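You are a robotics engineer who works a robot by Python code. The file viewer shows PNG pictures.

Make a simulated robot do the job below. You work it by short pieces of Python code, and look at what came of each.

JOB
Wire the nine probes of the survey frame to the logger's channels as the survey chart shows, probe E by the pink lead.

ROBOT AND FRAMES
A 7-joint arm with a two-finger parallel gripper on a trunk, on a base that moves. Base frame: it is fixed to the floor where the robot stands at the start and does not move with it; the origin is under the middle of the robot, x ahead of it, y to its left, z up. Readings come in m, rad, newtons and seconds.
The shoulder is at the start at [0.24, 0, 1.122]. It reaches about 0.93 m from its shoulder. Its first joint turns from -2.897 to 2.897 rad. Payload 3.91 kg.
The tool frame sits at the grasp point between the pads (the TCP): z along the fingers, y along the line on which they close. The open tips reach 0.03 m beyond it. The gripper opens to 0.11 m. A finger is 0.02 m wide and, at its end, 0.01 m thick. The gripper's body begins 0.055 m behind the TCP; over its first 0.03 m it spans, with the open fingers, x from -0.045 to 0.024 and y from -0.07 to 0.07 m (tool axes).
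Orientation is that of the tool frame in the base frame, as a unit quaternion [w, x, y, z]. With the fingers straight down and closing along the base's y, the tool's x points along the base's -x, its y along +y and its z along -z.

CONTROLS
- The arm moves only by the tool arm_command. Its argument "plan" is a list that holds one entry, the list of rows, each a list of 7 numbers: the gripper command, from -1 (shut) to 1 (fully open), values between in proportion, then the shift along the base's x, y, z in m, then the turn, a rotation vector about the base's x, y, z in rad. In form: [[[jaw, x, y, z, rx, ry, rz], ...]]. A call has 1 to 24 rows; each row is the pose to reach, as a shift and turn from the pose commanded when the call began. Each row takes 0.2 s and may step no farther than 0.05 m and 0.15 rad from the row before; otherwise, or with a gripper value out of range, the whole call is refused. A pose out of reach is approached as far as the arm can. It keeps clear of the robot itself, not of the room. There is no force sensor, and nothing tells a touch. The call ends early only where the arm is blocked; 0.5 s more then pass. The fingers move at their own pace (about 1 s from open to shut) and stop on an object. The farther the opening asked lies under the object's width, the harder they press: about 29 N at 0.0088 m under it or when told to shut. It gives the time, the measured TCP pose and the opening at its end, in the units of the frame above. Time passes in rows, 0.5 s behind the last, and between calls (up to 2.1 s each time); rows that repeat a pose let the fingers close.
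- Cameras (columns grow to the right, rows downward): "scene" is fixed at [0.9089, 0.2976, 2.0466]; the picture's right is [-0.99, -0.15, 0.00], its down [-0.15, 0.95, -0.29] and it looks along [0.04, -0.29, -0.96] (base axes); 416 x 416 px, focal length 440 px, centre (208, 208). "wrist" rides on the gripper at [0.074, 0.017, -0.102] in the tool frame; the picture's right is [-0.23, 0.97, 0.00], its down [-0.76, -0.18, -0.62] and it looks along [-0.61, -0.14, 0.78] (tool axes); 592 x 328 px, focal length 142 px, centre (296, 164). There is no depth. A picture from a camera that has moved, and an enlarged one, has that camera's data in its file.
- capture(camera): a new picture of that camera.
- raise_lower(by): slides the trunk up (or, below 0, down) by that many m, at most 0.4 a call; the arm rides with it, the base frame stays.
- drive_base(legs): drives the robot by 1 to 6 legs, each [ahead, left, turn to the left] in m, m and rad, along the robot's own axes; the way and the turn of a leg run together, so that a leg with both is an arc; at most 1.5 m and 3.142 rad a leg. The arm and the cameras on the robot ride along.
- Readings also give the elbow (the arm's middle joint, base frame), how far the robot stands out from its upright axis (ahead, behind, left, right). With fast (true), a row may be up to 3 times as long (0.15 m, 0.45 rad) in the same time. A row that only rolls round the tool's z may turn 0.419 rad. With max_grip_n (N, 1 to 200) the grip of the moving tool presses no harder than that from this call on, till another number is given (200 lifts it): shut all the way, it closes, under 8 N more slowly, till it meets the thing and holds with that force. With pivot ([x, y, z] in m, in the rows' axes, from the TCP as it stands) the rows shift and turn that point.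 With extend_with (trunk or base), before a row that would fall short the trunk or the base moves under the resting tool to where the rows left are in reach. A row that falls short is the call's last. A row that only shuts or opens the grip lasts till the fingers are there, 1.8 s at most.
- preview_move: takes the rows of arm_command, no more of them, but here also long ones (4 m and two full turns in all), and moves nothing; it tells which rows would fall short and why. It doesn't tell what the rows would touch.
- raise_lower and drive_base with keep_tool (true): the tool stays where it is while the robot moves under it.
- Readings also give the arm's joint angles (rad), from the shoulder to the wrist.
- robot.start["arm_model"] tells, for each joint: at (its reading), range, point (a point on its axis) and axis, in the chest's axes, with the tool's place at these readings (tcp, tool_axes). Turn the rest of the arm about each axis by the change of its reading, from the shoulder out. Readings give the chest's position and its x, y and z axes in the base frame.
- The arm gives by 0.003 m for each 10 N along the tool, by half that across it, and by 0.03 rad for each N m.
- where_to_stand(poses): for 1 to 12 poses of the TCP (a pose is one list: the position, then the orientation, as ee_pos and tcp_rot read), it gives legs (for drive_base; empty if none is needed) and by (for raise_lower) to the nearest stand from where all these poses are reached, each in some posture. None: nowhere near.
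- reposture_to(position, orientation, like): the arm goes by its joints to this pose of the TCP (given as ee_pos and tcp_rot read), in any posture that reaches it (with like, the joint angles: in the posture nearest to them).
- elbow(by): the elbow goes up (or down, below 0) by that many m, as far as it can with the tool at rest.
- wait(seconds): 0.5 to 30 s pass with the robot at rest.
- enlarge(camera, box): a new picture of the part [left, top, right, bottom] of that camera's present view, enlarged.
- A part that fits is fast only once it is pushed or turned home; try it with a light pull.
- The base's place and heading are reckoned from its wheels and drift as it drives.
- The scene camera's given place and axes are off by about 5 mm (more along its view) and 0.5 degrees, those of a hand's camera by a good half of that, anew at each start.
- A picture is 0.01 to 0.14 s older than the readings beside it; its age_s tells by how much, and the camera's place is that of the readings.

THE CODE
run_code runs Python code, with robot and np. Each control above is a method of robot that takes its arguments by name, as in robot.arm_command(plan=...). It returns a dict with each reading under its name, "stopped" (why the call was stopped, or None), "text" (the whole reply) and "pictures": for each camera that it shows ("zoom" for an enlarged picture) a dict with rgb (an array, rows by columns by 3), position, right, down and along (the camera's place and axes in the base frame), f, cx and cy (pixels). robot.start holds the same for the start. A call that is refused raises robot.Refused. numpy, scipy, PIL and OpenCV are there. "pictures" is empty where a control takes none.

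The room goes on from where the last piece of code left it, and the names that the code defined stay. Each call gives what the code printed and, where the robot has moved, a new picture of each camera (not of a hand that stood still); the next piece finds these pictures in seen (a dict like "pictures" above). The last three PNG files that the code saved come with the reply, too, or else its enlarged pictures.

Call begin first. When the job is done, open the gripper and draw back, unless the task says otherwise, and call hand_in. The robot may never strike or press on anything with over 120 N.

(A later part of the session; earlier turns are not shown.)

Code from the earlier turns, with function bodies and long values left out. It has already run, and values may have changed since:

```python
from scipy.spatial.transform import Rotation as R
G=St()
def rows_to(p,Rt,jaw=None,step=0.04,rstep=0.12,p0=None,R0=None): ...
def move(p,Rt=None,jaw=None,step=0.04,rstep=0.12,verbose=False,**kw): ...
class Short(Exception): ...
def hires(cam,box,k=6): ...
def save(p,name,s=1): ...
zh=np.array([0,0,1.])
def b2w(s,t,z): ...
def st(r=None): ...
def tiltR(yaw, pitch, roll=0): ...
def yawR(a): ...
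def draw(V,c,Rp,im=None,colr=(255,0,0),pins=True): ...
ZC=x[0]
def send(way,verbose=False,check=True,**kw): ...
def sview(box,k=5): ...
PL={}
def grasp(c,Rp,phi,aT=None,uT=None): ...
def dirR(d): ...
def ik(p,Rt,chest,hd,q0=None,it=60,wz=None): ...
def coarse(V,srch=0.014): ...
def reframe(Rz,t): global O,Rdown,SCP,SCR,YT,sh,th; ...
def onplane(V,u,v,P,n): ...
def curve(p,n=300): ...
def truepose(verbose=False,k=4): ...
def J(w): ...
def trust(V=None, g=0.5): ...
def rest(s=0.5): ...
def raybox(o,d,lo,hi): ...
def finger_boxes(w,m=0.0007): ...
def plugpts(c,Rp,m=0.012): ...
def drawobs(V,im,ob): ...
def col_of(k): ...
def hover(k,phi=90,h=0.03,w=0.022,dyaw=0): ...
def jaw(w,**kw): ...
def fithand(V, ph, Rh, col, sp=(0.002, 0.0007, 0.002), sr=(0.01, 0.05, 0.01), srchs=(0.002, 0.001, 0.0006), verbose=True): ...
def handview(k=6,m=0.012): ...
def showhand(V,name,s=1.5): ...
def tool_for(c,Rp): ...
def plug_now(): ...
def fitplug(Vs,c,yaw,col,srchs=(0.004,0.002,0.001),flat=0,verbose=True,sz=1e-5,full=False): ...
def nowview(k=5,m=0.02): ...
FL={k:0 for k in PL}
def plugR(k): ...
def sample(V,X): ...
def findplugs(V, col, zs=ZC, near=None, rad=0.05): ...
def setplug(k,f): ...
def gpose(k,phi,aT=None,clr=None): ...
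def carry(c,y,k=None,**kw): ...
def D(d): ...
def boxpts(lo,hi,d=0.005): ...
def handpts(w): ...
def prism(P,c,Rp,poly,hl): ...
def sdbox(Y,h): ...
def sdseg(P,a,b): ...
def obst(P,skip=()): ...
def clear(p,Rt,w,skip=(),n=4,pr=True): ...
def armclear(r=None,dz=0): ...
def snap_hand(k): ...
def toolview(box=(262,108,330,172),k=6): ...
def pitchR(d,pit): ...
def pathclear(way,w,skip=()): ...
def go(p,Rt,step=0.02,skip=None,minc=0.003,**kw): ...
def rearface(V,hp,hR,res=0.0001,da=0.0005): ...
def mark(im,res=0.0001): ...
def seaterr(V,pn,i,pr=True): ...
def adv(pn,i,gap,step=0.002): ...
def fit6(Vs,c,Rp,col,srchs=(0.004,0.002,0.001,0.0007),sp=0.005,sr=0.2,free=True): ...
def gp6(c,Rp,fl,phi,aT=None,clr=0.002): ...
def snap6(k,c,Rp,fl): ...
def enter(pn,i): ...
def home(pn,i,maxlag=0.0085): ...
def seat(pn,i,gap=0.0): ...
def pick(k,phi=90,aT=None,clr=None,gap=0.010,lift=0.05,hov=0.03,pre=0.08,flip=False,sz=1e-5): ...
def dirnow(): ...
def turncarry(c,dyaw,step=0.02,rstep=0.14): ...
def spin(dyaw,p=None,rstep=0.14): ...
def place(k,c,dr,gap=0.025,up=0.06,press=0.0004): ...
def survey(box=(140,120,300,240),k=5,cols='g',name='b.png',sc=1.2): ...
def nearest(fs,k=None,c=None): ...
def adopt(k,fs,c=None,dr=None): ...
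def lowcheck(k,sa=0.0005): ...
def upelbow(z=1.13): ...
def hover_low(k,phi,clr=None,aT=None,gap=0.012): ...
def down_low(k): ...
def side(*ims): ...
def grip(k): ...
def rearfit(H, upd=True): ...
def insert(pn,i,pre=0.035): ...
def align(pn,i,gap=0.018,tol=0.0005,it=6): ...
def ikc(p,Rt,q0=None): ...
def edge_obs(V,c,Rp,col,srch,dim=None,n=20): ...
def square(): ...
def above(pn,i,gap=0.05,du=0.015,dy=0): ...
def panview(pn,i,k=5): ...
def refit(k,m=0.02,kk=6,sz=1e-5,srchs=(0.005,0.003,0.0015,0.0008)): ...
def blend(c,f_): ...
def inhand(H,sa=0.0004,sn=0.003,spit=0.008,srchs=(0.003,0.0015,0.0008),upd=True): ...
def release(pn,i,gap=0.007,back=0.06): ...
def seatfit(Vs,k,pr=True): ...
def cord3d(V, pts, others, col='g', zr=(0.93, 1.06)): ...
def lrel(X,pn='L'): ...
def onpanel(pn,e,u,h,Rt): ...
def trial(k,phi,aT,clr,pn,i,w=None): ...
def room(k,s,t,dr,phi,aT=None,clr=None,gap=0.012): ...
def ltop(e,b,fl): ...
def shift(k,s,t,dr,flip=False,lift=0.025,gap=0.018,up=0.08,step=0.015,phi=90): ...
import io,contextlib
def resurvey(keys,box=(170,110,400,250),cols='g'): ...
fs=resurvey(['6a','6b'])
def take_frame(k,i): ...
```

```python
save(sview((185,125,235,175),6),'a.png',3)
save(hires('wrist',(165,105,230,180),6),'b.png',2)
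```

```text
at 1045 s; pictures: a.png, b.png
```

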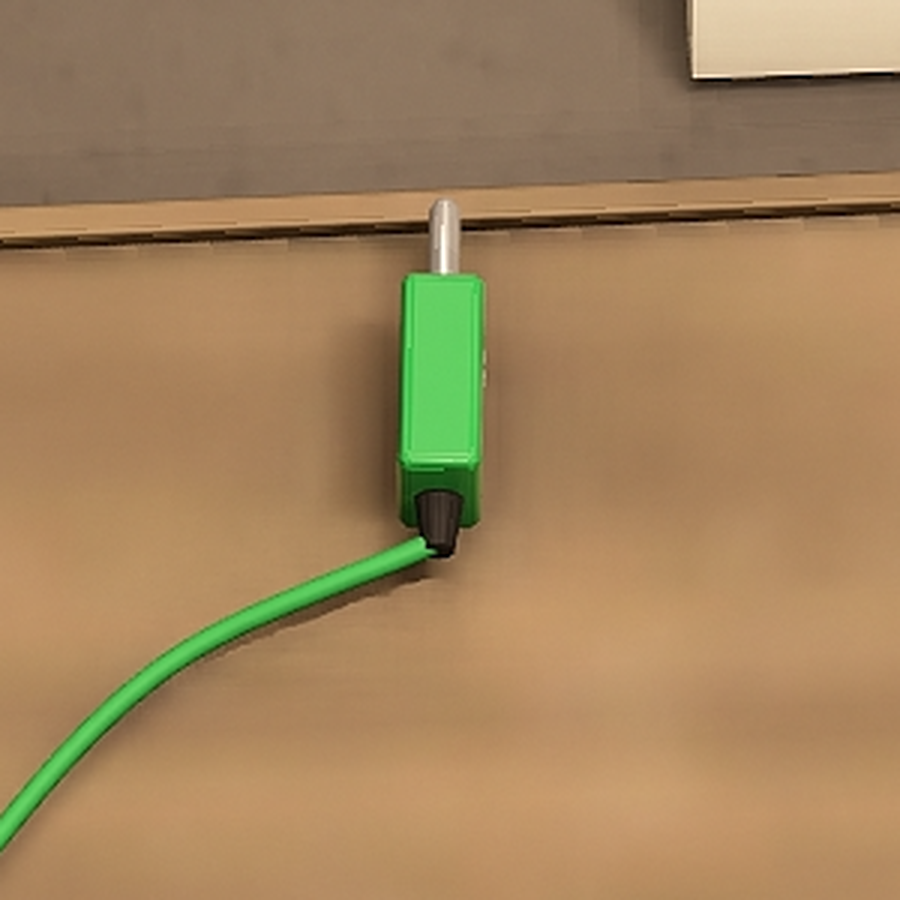

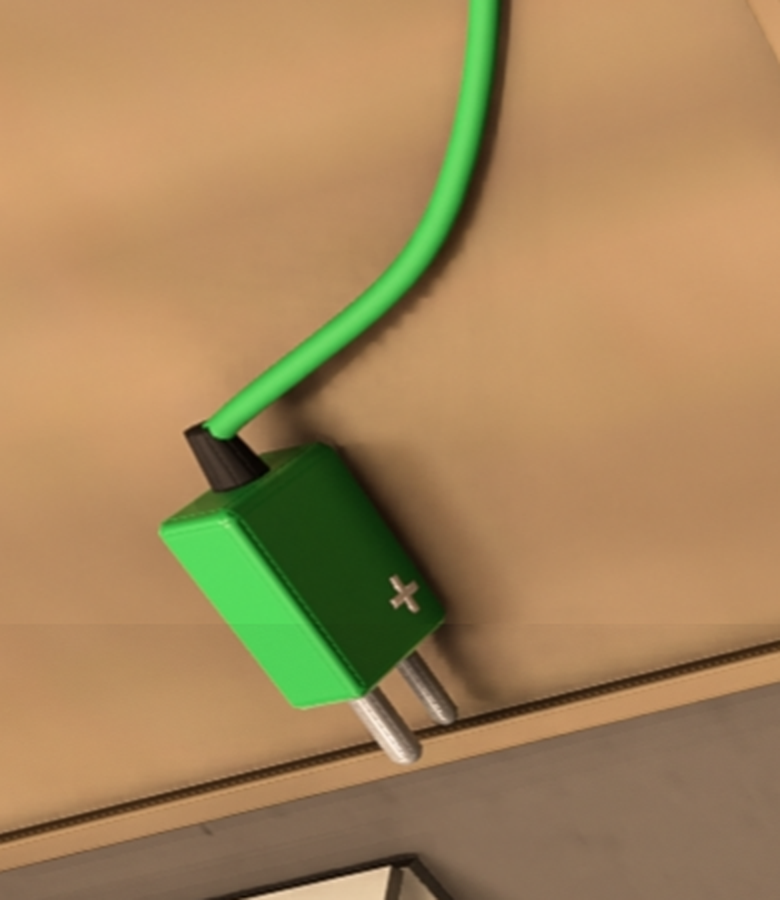

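```python
H=toolview();top,bot,im=rearfit(H);save(side(draw(H,G.hp,G.hR),im),'b.png')
if np.isfinite(top+bot) and abs(top+bot)/2>0.0006: raise Short('slipped')
print(insert('F',7))
save(sview((90,110,280,240),5),'a.png')
```

```text
rear face top 11.90 bottom -12.50
  clear [(4.1, 'finger', 'fpanel'), (9.8, 'body', 'frame'), (15.3, 'flange', 'frame')]
  path clear 20.1 ('body', 'frame')
  gap 35.30 tip y 0.42 u -0.11 rot [-0.04 -0.11 -0.04] true-cmd [-0.34  0.47 -0.21] n 10
  gap 18.81 tip y -0.47 u 0.24 rot [0.2  0.39 0.34] true-cmd [-0.69 -0.83  0.57] n 11
  gap 17.70 tip y -0.38 u -0.32 rot [0.09 0.33 0.2 ] true-cmd [ 0.4  -0.58 -0.03] n 11
 cmd 14.0  gap 13.21 tip y 0.29 u -0.47 rot [-0.15 -0.27 -0.31] true-cmd [ 0.7  0.6 -0.7] n 11
 cmd 11.5  gap 11.37 tip y -0.16 u -0.33 rot [-0.16 -0.2  -0.43] true-cmd [ 0.07  0.27 -0.5 ] n 11
 cmd 9.0  gap 10.04 tip y -0.14 u -0.44 rot [-0.19 -0.11 -0.51] true-cmd [-1.07  0.36 -0.54] n 11
 cmd 6.0  gap 6.68 tip y -0.15 u -0.40 rot [-0.02 -0.09 -0.34] true-cmd [-0.71  0.15 -0.48] n 10
 cmd 3.0  gap 5.80 tip y -0.15 u -0.43 rot [ 0.02  0.01 -0.12] true-cmd [-2.8  -0.06 -0.42] n 10
 cmd 0.0  gap 3.95 tip y -0.15 u -0.33 rot [ 0.05  0.25 -0.25] true-cmd [-3.87  0.05 -0.11] n 10
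 cmd -3.0  gap -0.09 tip y -0.12 u -0.10 rot [ 0.03  0.27 -0.2 ] true-cmd [-2.82  0.05  0.14] n 11
 cmd -4.5  gap -0.09 tip y -0.11 u -0.09 rot [ 0.04  0.27 -0.2 ] true-cmd [-4.33  0.05  0.14] n 11
 cmd -6.0  gap -0.14 tip y -0.10 u -0.11 rot [ 0.07  0.4  -0.06] true-cmd [-5.74 -0.07  0.23] n 11
 cmd 1.4  gap -0.03 tip y -0.12 u -0.05 rot [ 0.08  0.1  -0.07] true-cmd [ 1.42 -0.08  0.04] n 11
  home at -0.14, holds: True
 cmd -4.1  gap -0.01 tip y -0.11 u -0.07 rot [ 0.03  0.14 -0.18] true-cmd [-4.09  0.04  0.05] n 11
(np.float64(-0.00013845146688316905), np.True_)
at 1056 s; pictures: scene, wrist, b.png, c.png, a.png
```

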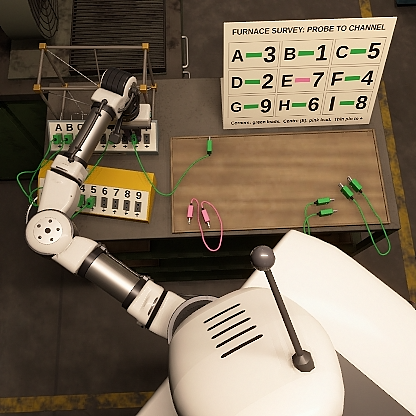

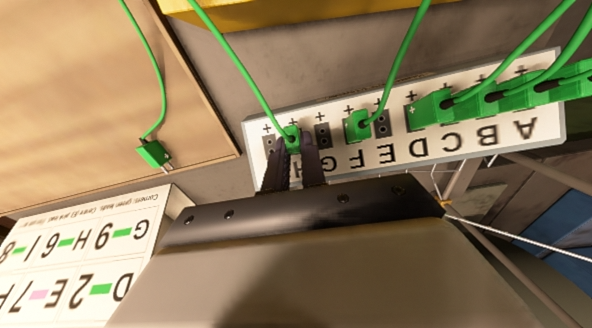

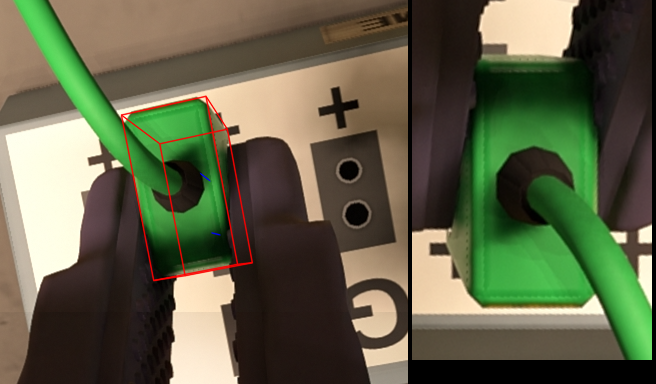

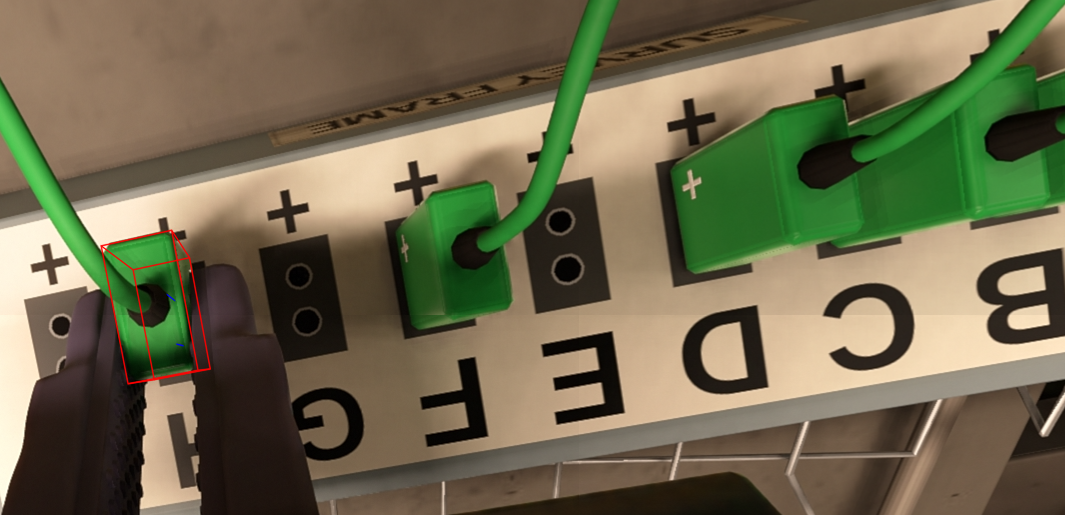

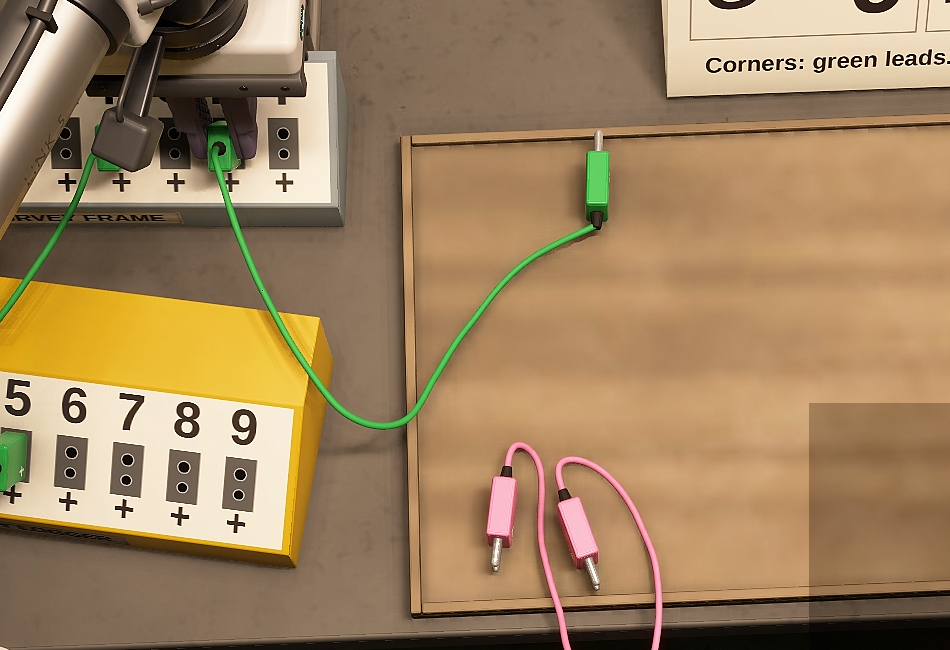

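```python
release('F',7,gap=0.007,back=0.06)
go(b2w(0.68,0.18,1.11),tiltR(0,0),step=0.02,skip=());rest();trust()
fs=survey((150,110,260,220),6)
adopt('6a',fs,b2w(0.48,0.248,ZC),-5)
for phi,clr in((45,0.005),(50,0.006),(57,0.008)):
    p,Rt=gpose('6a',phi,None,clr);print(phi,end='');clear(p,Rt,0.0245,('6a',));ikc(p,Rt);trial('6a',phi,None,clr,'L',5)
```

```text
path clear 6.2 ('body', 'frame')
  path clear 18.8 ('body', 'frame')
  path clear 37.7 ('finger', '6b')
  found [0.4824 0.246  0.9251] dir -5 flat 0 inl 63 iou 0.81 [ 50. 243.]
6a [0.4824 0.246  0.9251] -5 0
45  clear [(5.1, 'finger', 'tray'), (10.8, 'finger', 'bench'), (23.4, 'cam', '3a'), (24.0, 'cam', '3b')]
   ik [-0.27  1.58  1.77  2.32 -0.67 -1.19 -1.39] 0.0001 [ 0.82 -0.06  1.15]
6a 45 L 6  clear [(3.6, 'finger', '8b'), (4.6, 'finger', 'logger'), (27.6, 'finger', '5a'), (53.2, 'finger', 'bench')]
   ik [-0.68  1.82  1.64  1.92 -1.83 -1.68 -0.21] 0.0 [ 0.87 -0.2   1.24]
50  clear [(6.1, 'finger', 'tray'), (11.8, 'finger', 'bench'), (26.1, 'finger', 'rim'), (37.5, 'cam', '3b')]
   ik [-0.24  1.65  1.75  2.28 -0.82 -1.16 -1.37] 0.0 [ 0.82 -0.05  1.17]
6a 50 L 6  clear [(3.6, 'finger', '8b'), (4.6, 'finger', 'logger'), (27.9, 'finger', '5a'), (53.0, 'finger', 'bench')]
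   ik [-0.62  1.83  1.68  1.86 -1.86 -1.74 -0.21] 0.0 [ 0.86 -0.18  1.24]
57  clear [(8.1, 'finger', 'tray'), (13.8, 'finger', 'bench'), (26.1, 'finger', 'rim'), (52.6, 'finger', 'chart')]
   ik [-0.21  1.72  1.73  2.22 -1.03 -1.14 -1.3 ] 0.0 [ 0.81 -0.04  1.2 ]
6a 57 L 6  clear [(3.6, 'finger', '8b'), (4.6, 'finger', 'logger'), (28.6, 'finger', '5a'), (47.6, 'body', 'logger')]
   ik [-0.54  1.83  1.73  1.79 -1.89 -1.83 -0.21] 0.0 [ 0.85 -0.15  1.24]
at 1061 s; pictures: scene, wrist, b.png
```

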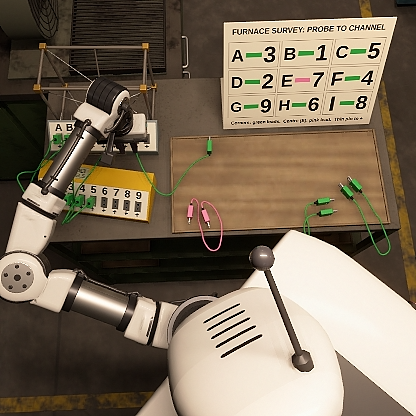

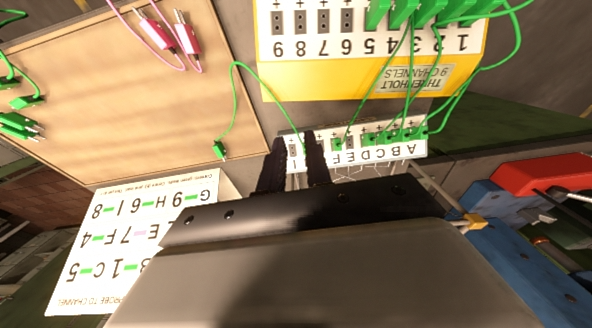

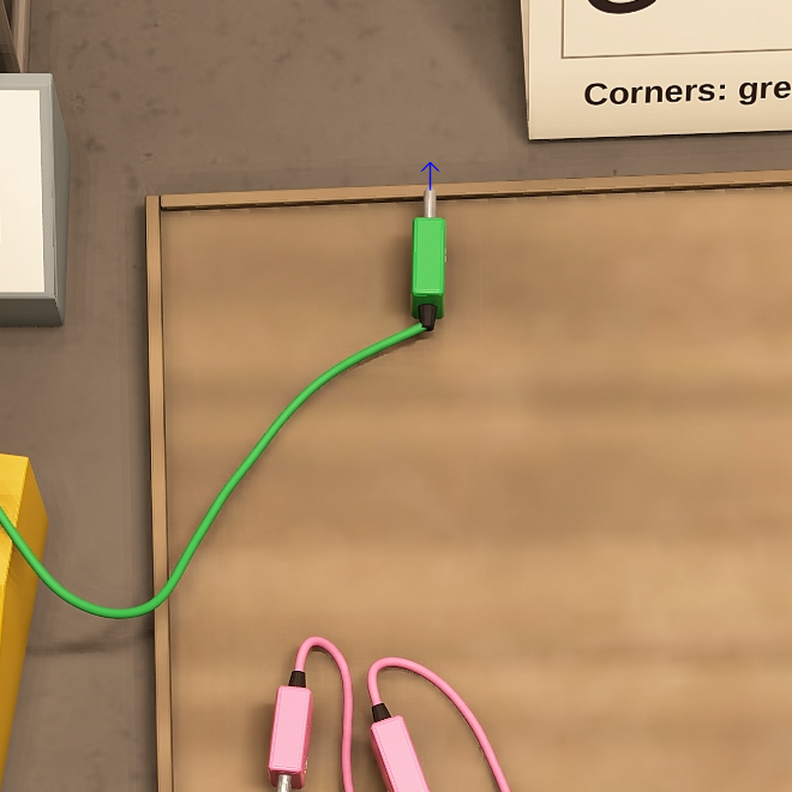

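```python
def take_log(k,phi=55,clr=0.007):
    V=hover_low(k,phi,clr=clr)
    V1,V2=down_low(k);save(side(V['im'],V1['im'],V2['im']),'a.png')
    grip(k);rest()
    H=toolview((255,100,335,185));save(inhand(H,sa=0.0002,spit=0.002),'b.png',1.5)
move(b2w(0.57,0.19,1.10),tiltR(-5,0),step=0.03)
take_log('6a');st()
```

```text
clear [(7.1, 'finger', 'tray'), (12.8, 'finger', 'bench'), (25.9, 'finger', 'rim'), (52.4, 'cam', '3b')]
  path clear 72.5 ('finger', '6a')
  arm clear [(115, 'logger'), (130, '8b'), (136, '3a')] elbow [ 0.8094 -0.0566  1.2395]
  path clear 37.1 ('finger', 'tray')
in hand: d mm [-0.05 -0.13  0.79] deg [-0.05 -0.04  0.44] n 36 inl 36
  arm clear [(121, 'logger'), (139, '3a'), (139, '3b')] elbow [ 0.8114 -0.0482  1.2029]
  path clear 17.1 ('finger', 'tray')
in hand: d mm [0.3  0.64 0.46] deg [-0.03 -0.   -0.54] n 38 inl 38
  path clear 7.1 ('finger', 'tray')
in hand: d mm [-0.8  -0.02  0.05] deg [-0.01 -0.03 -0.02] n 38 inl 38
  width 0.0119
  in hand: a 0.07 up 0.38 pitch -0.04 deg, edge bias 0.36 35
tcp b [0.4822 0.2315 1.0007] elbow b [ 0.8094 -0.0499  1.217 ] q [-0.234, 1.751, 1.627, 2.243, -1.086, -1.187, -1.272] w 0.0119 chest z 1.156
at 1073 s; pictures: scene, wrist, a.png, b.png
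```

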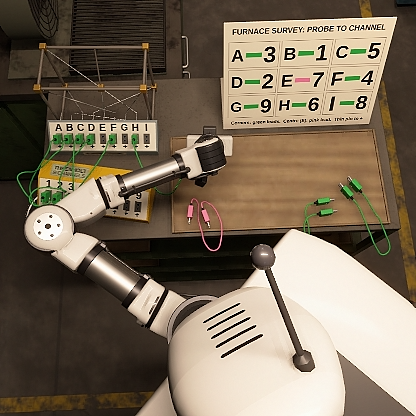

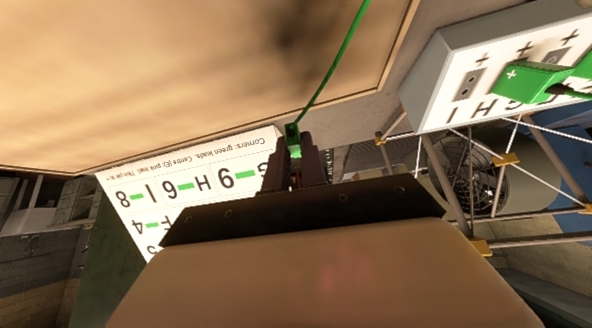

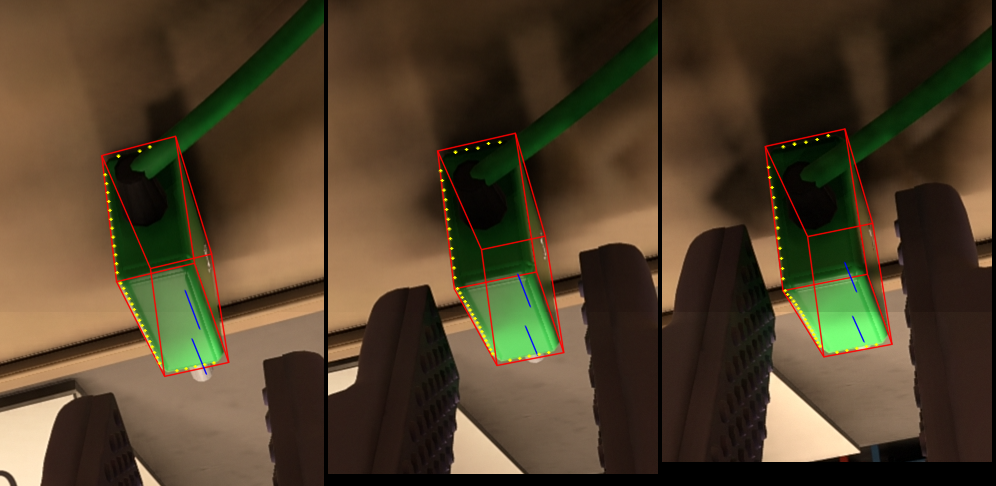

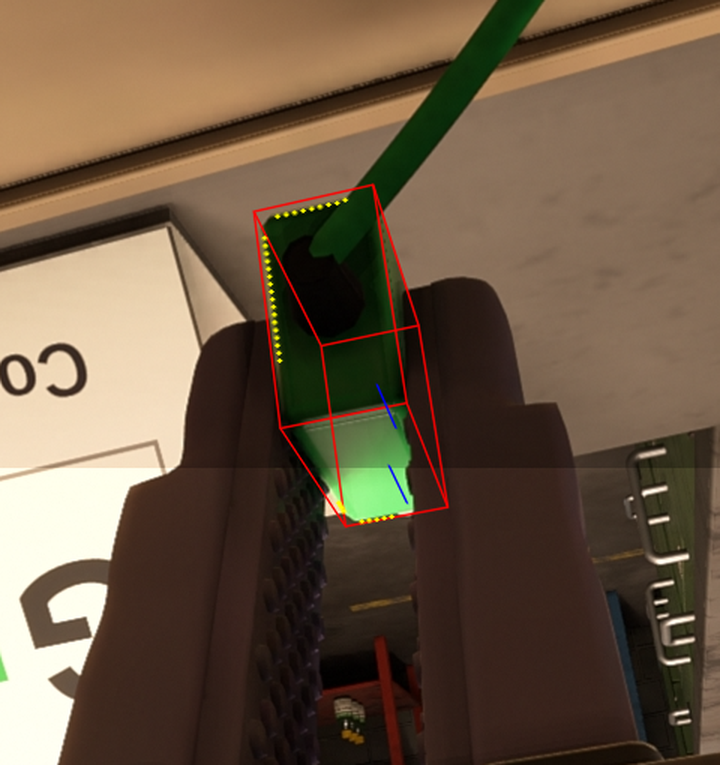

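```python
def to_log(i,du=0.03):
    k=G.k;p,Rt=above('L',i,0.07,du)
    go(G.p+zh*0.05,G.R,step=0.02)
    way=rows_to(*tool_for(b2w(0.65,0.16,1.07),seat('L',i)[1]),step=0.012,rstep=0.09);pathclear(way,0.012,(k,));send(way)
    go(p,Rt,step=0.012);rest()
    save(sview((30,110,190,250),6),'a.png');save(hires('wrist',(170,20,420,200),4),'b.png')
to_log(5)
```

```text
path clear 73.0 ('finger', 'tray')
  path clear 76.5 ('body', 'frame')
  path clear 44.9 ('finger', '8b')
at 1081 s; pictures: scene, wrist, a.png, b.png
```

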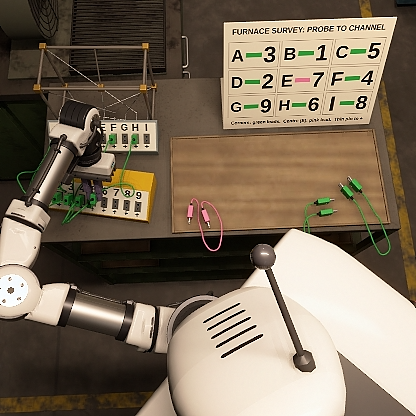

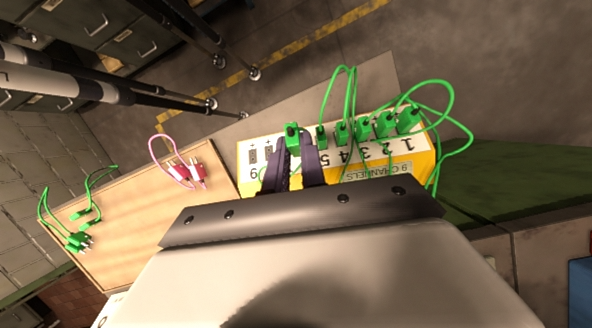

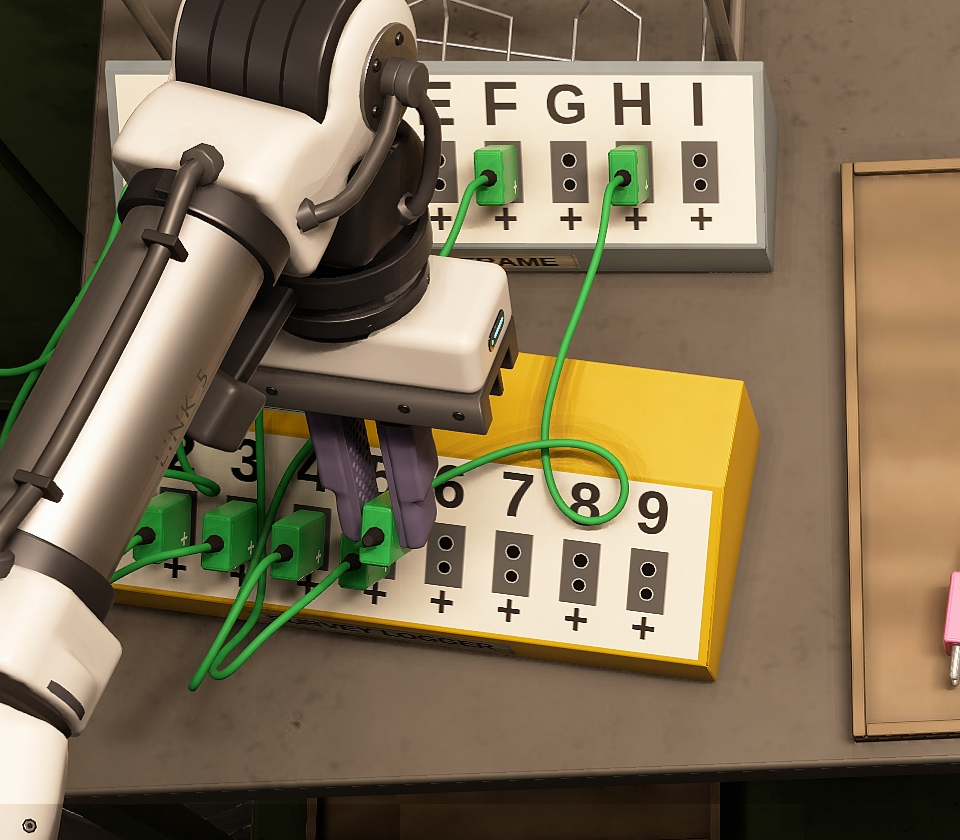

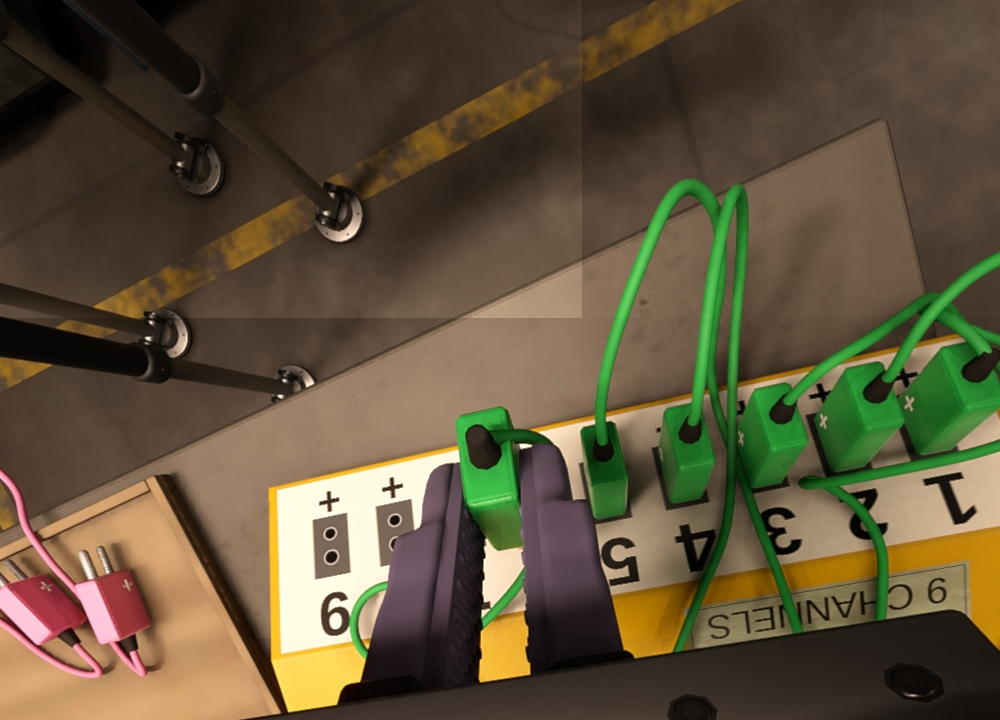

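```python
save(sview((78,178,142,215),6),'a.png',3)
save(hires('wrist',(270,105,325,180),6),'b.png',2.4)
```

```text
at 1081 s; pictures: a.png, b.png
```

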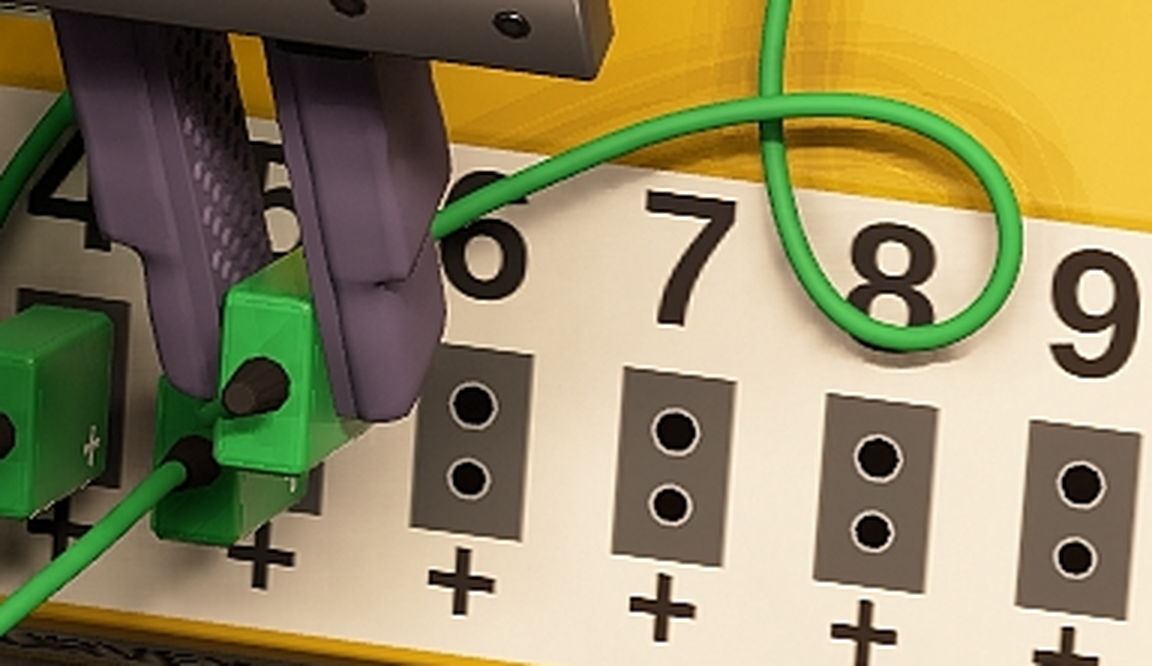

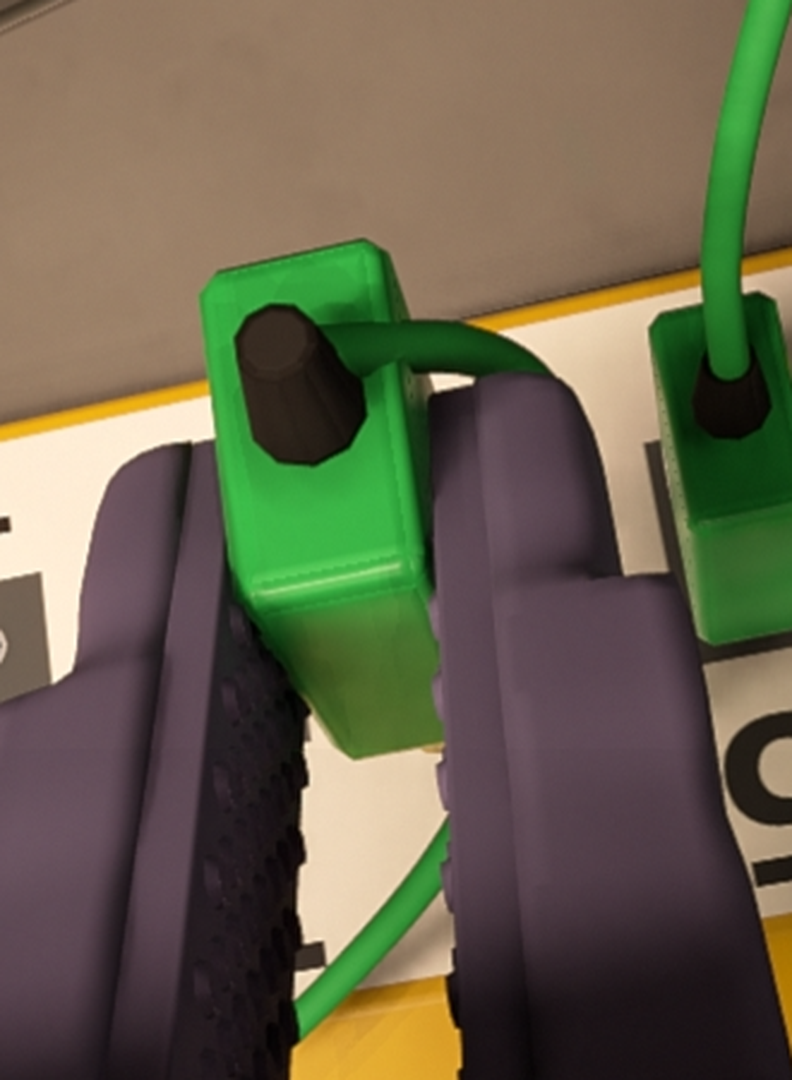

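```python
k=G.k
go(*tool_for(b2w(0.65,0.16,1.07),seat('L',5)[1]),step=0.012)
way=rows_to(*tool_for(b2w(0.52,0.20,1.01),yawR(D(-15))),step=0.012,rstep=0.09);pathclear(way,0.012,(k,));send(way);rest()
a=hires('wrist',(240,20,400,190),4)
way=rows_to(*tool_for(b2w(0.41,0.17,1.00),yawR(D(-80))),step=0.010,rstep=0.09);pathclear(way,0.012,(k,));send(way);rest();st()
b=hires('wrist',(240,20,400,190),4);save(side(a['rgb'],b['rgb']),'b.png')
save(sview((100,110,290,250),5),'a.png')
```

```text
path clear 52.0 ('finger', '8b')
  path clear 67.8 ('finger', 'logger')
  path clear 80.9 ('finger', 'tray')
tcp b [0.4228 0.1679 1.0243] elbow b [ 0.8287 -0.0696  1.1654] q [-0.305, 1.566, 1.496, 2.136, -1.845, -1.065, 0.426] w 0.0119 chest z 1.1662
at 1090 s; pictures: scene, wrist, b.png, a.png
```

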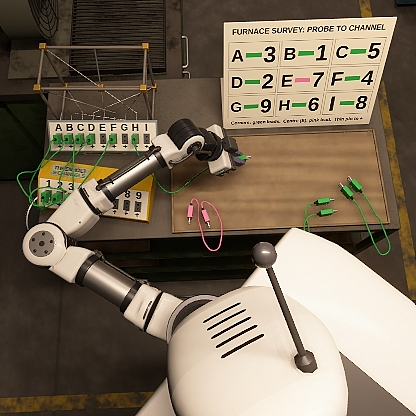

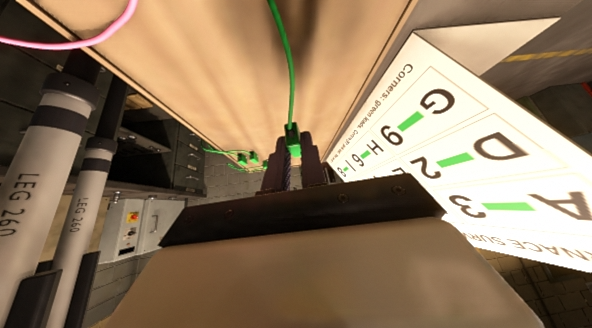

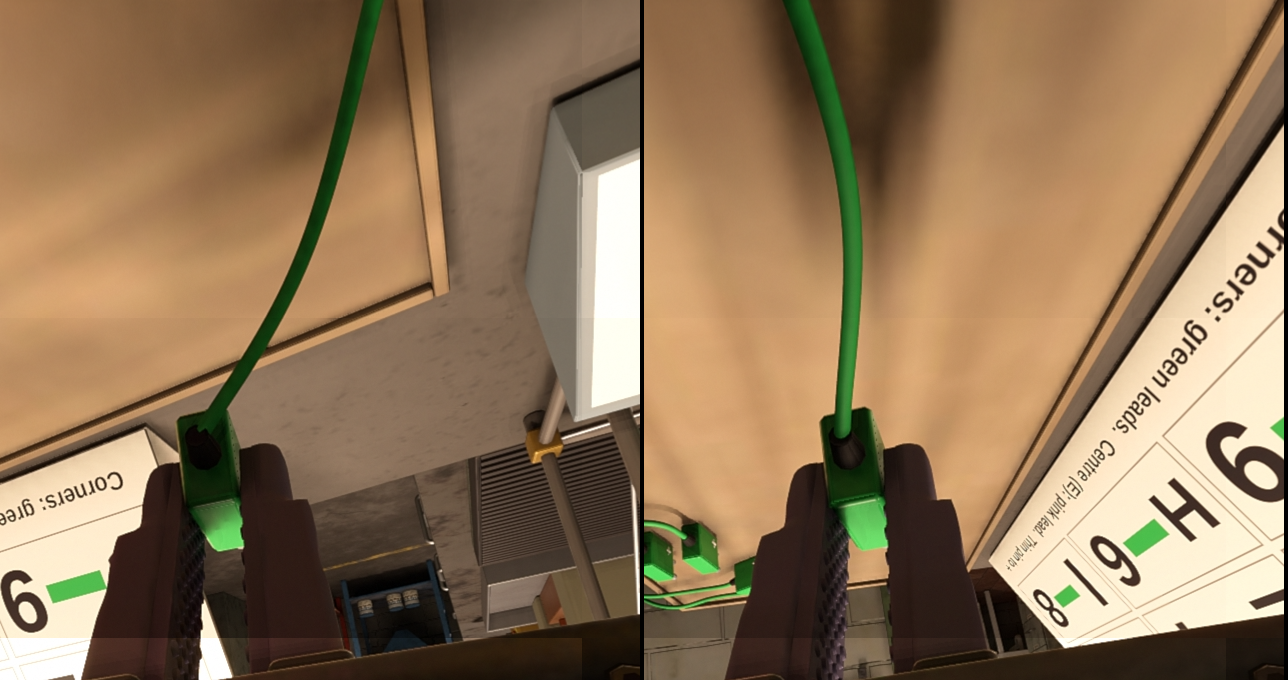

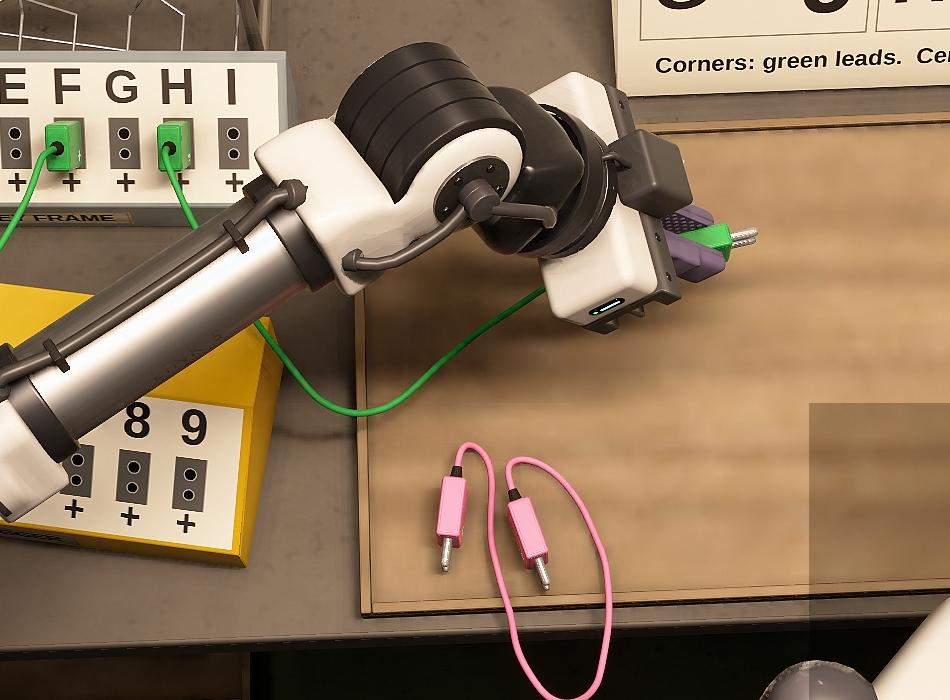

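```python
ims=[]
for s,t,z,dr,pit in((0.50,0.18,1.02,-60,0),(0.60,0.15,1.06,-40,0),(0.68,0.13,1.07,-30,15)):
    way=rows_to(*tool_for(b2w(s,t,z),yawR(D(dr))*R.from_rotvec([0,np.radians(pit),0])),step=0.012,rstep=0.09);pathclear(way,0.012,(k,));send(way);rest()
    ims.append(hires('wrist',(230,0,380,190),3)['rgb'])
save(side(*ims),'b.png');save(sview((40,110,230,260),5),'a.png')
```

```text
path clear 83.4 ('finger', 'tray')
  path clear 78.9 ('finger', 'logger')
  path clear 79.4 ('finger', 'logger')
at 1098 s; pictures: scene, wrist, b.png, a.png
```

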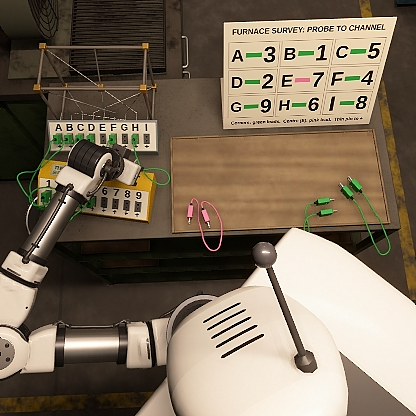

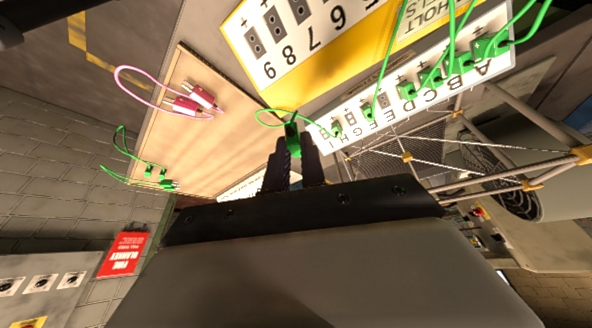

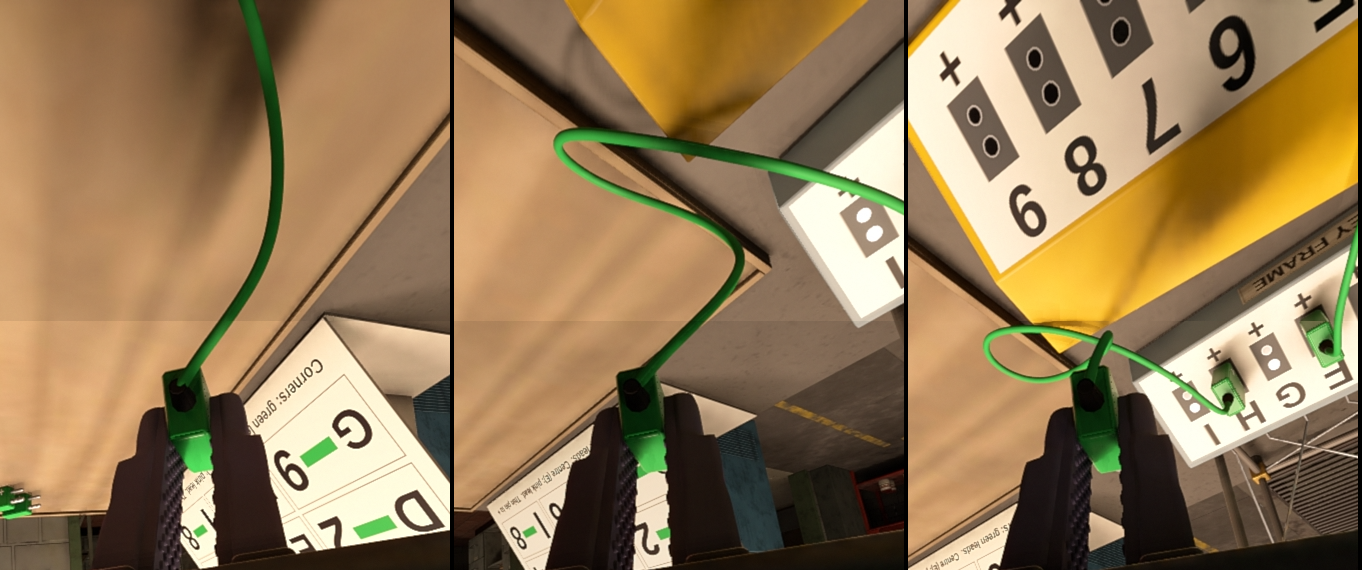

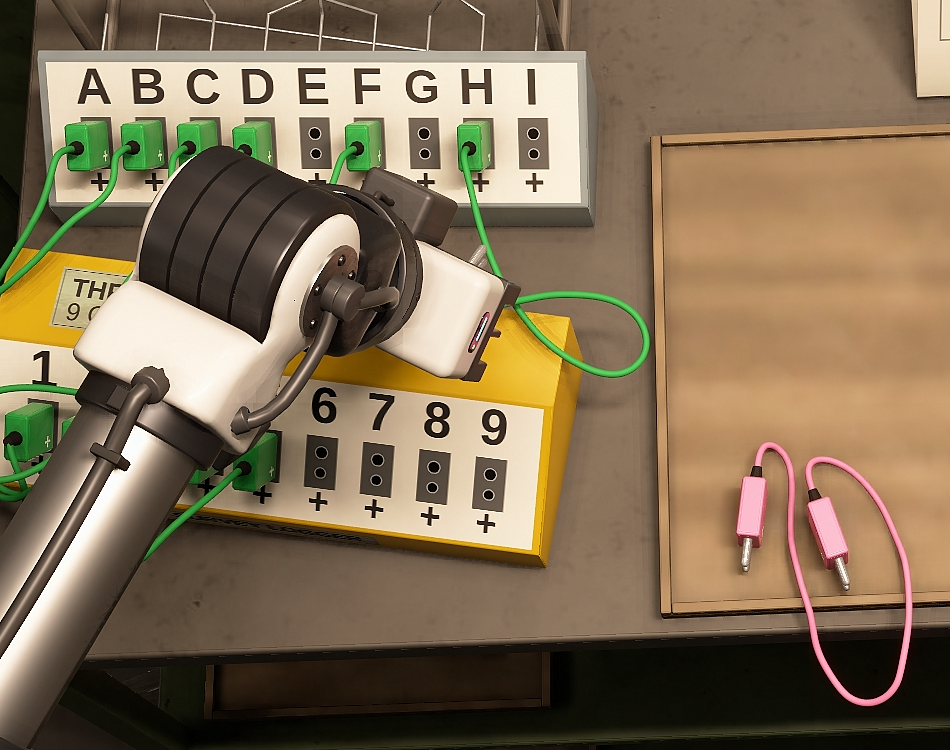

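```python
Rs=seat('L',5)[1]
way=rows_to(*tool_for(b2w(0.78,0.13,1.11),Rs),step=0.012,rstep=0.09);pathclear(way,0.012,(k,));send(way)
way=rows_to(*tool_for(b2w(0.92,0.13,1.10),Rs),step=0.012,rstep=0.09);pathclear(way,0.012,(k,));send(way);rest()
save(sview((0,110,190,250),5),'a.png');save(hires('wrist',(170,20,420,200),4),'b.png')
```

```text
path clear 92.8 ('finger', 'logger')
  path clear 106.2 ('finger', '2b')
at 1104 s; pictures: scene, wrist, a.png, b.png
```

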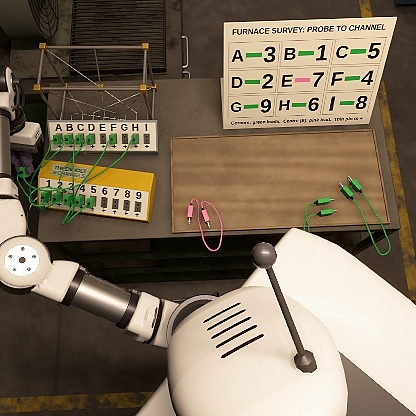

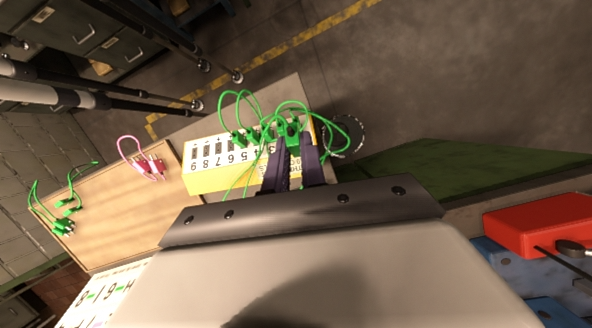

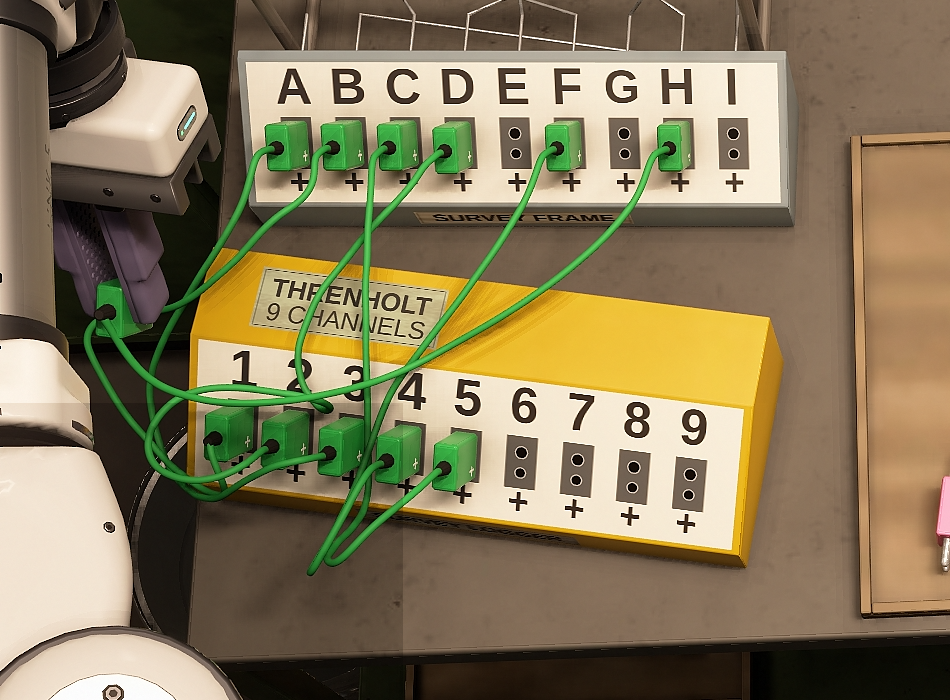

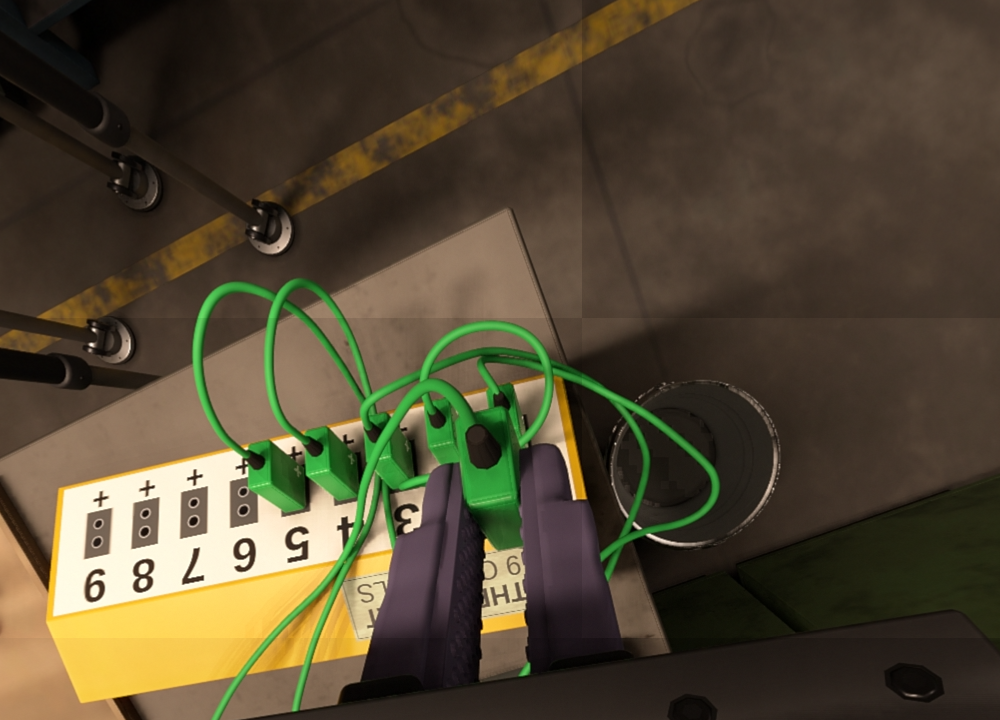

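```python
go(*tool_for(b2w(0.84,0.125,1.07),Rs),step=0.01);rest()
a=hires('wrist',(200,20,400,200),3)
go(*above('L',5,0.07,0.03),step=0.008);rest()
b=hires('wrist',(200,20,400,200),3)
save(sview((20,110,190,250),6),'a.png');save(side(a['rgb'],b['rgb']),'b.png')
```

```text
path clear 82.9 ('finger', '5a')
  path clear 44.9 ('finger', '8b')
at 1110 s; pictures: scene, wrist, a.png, b.png
```

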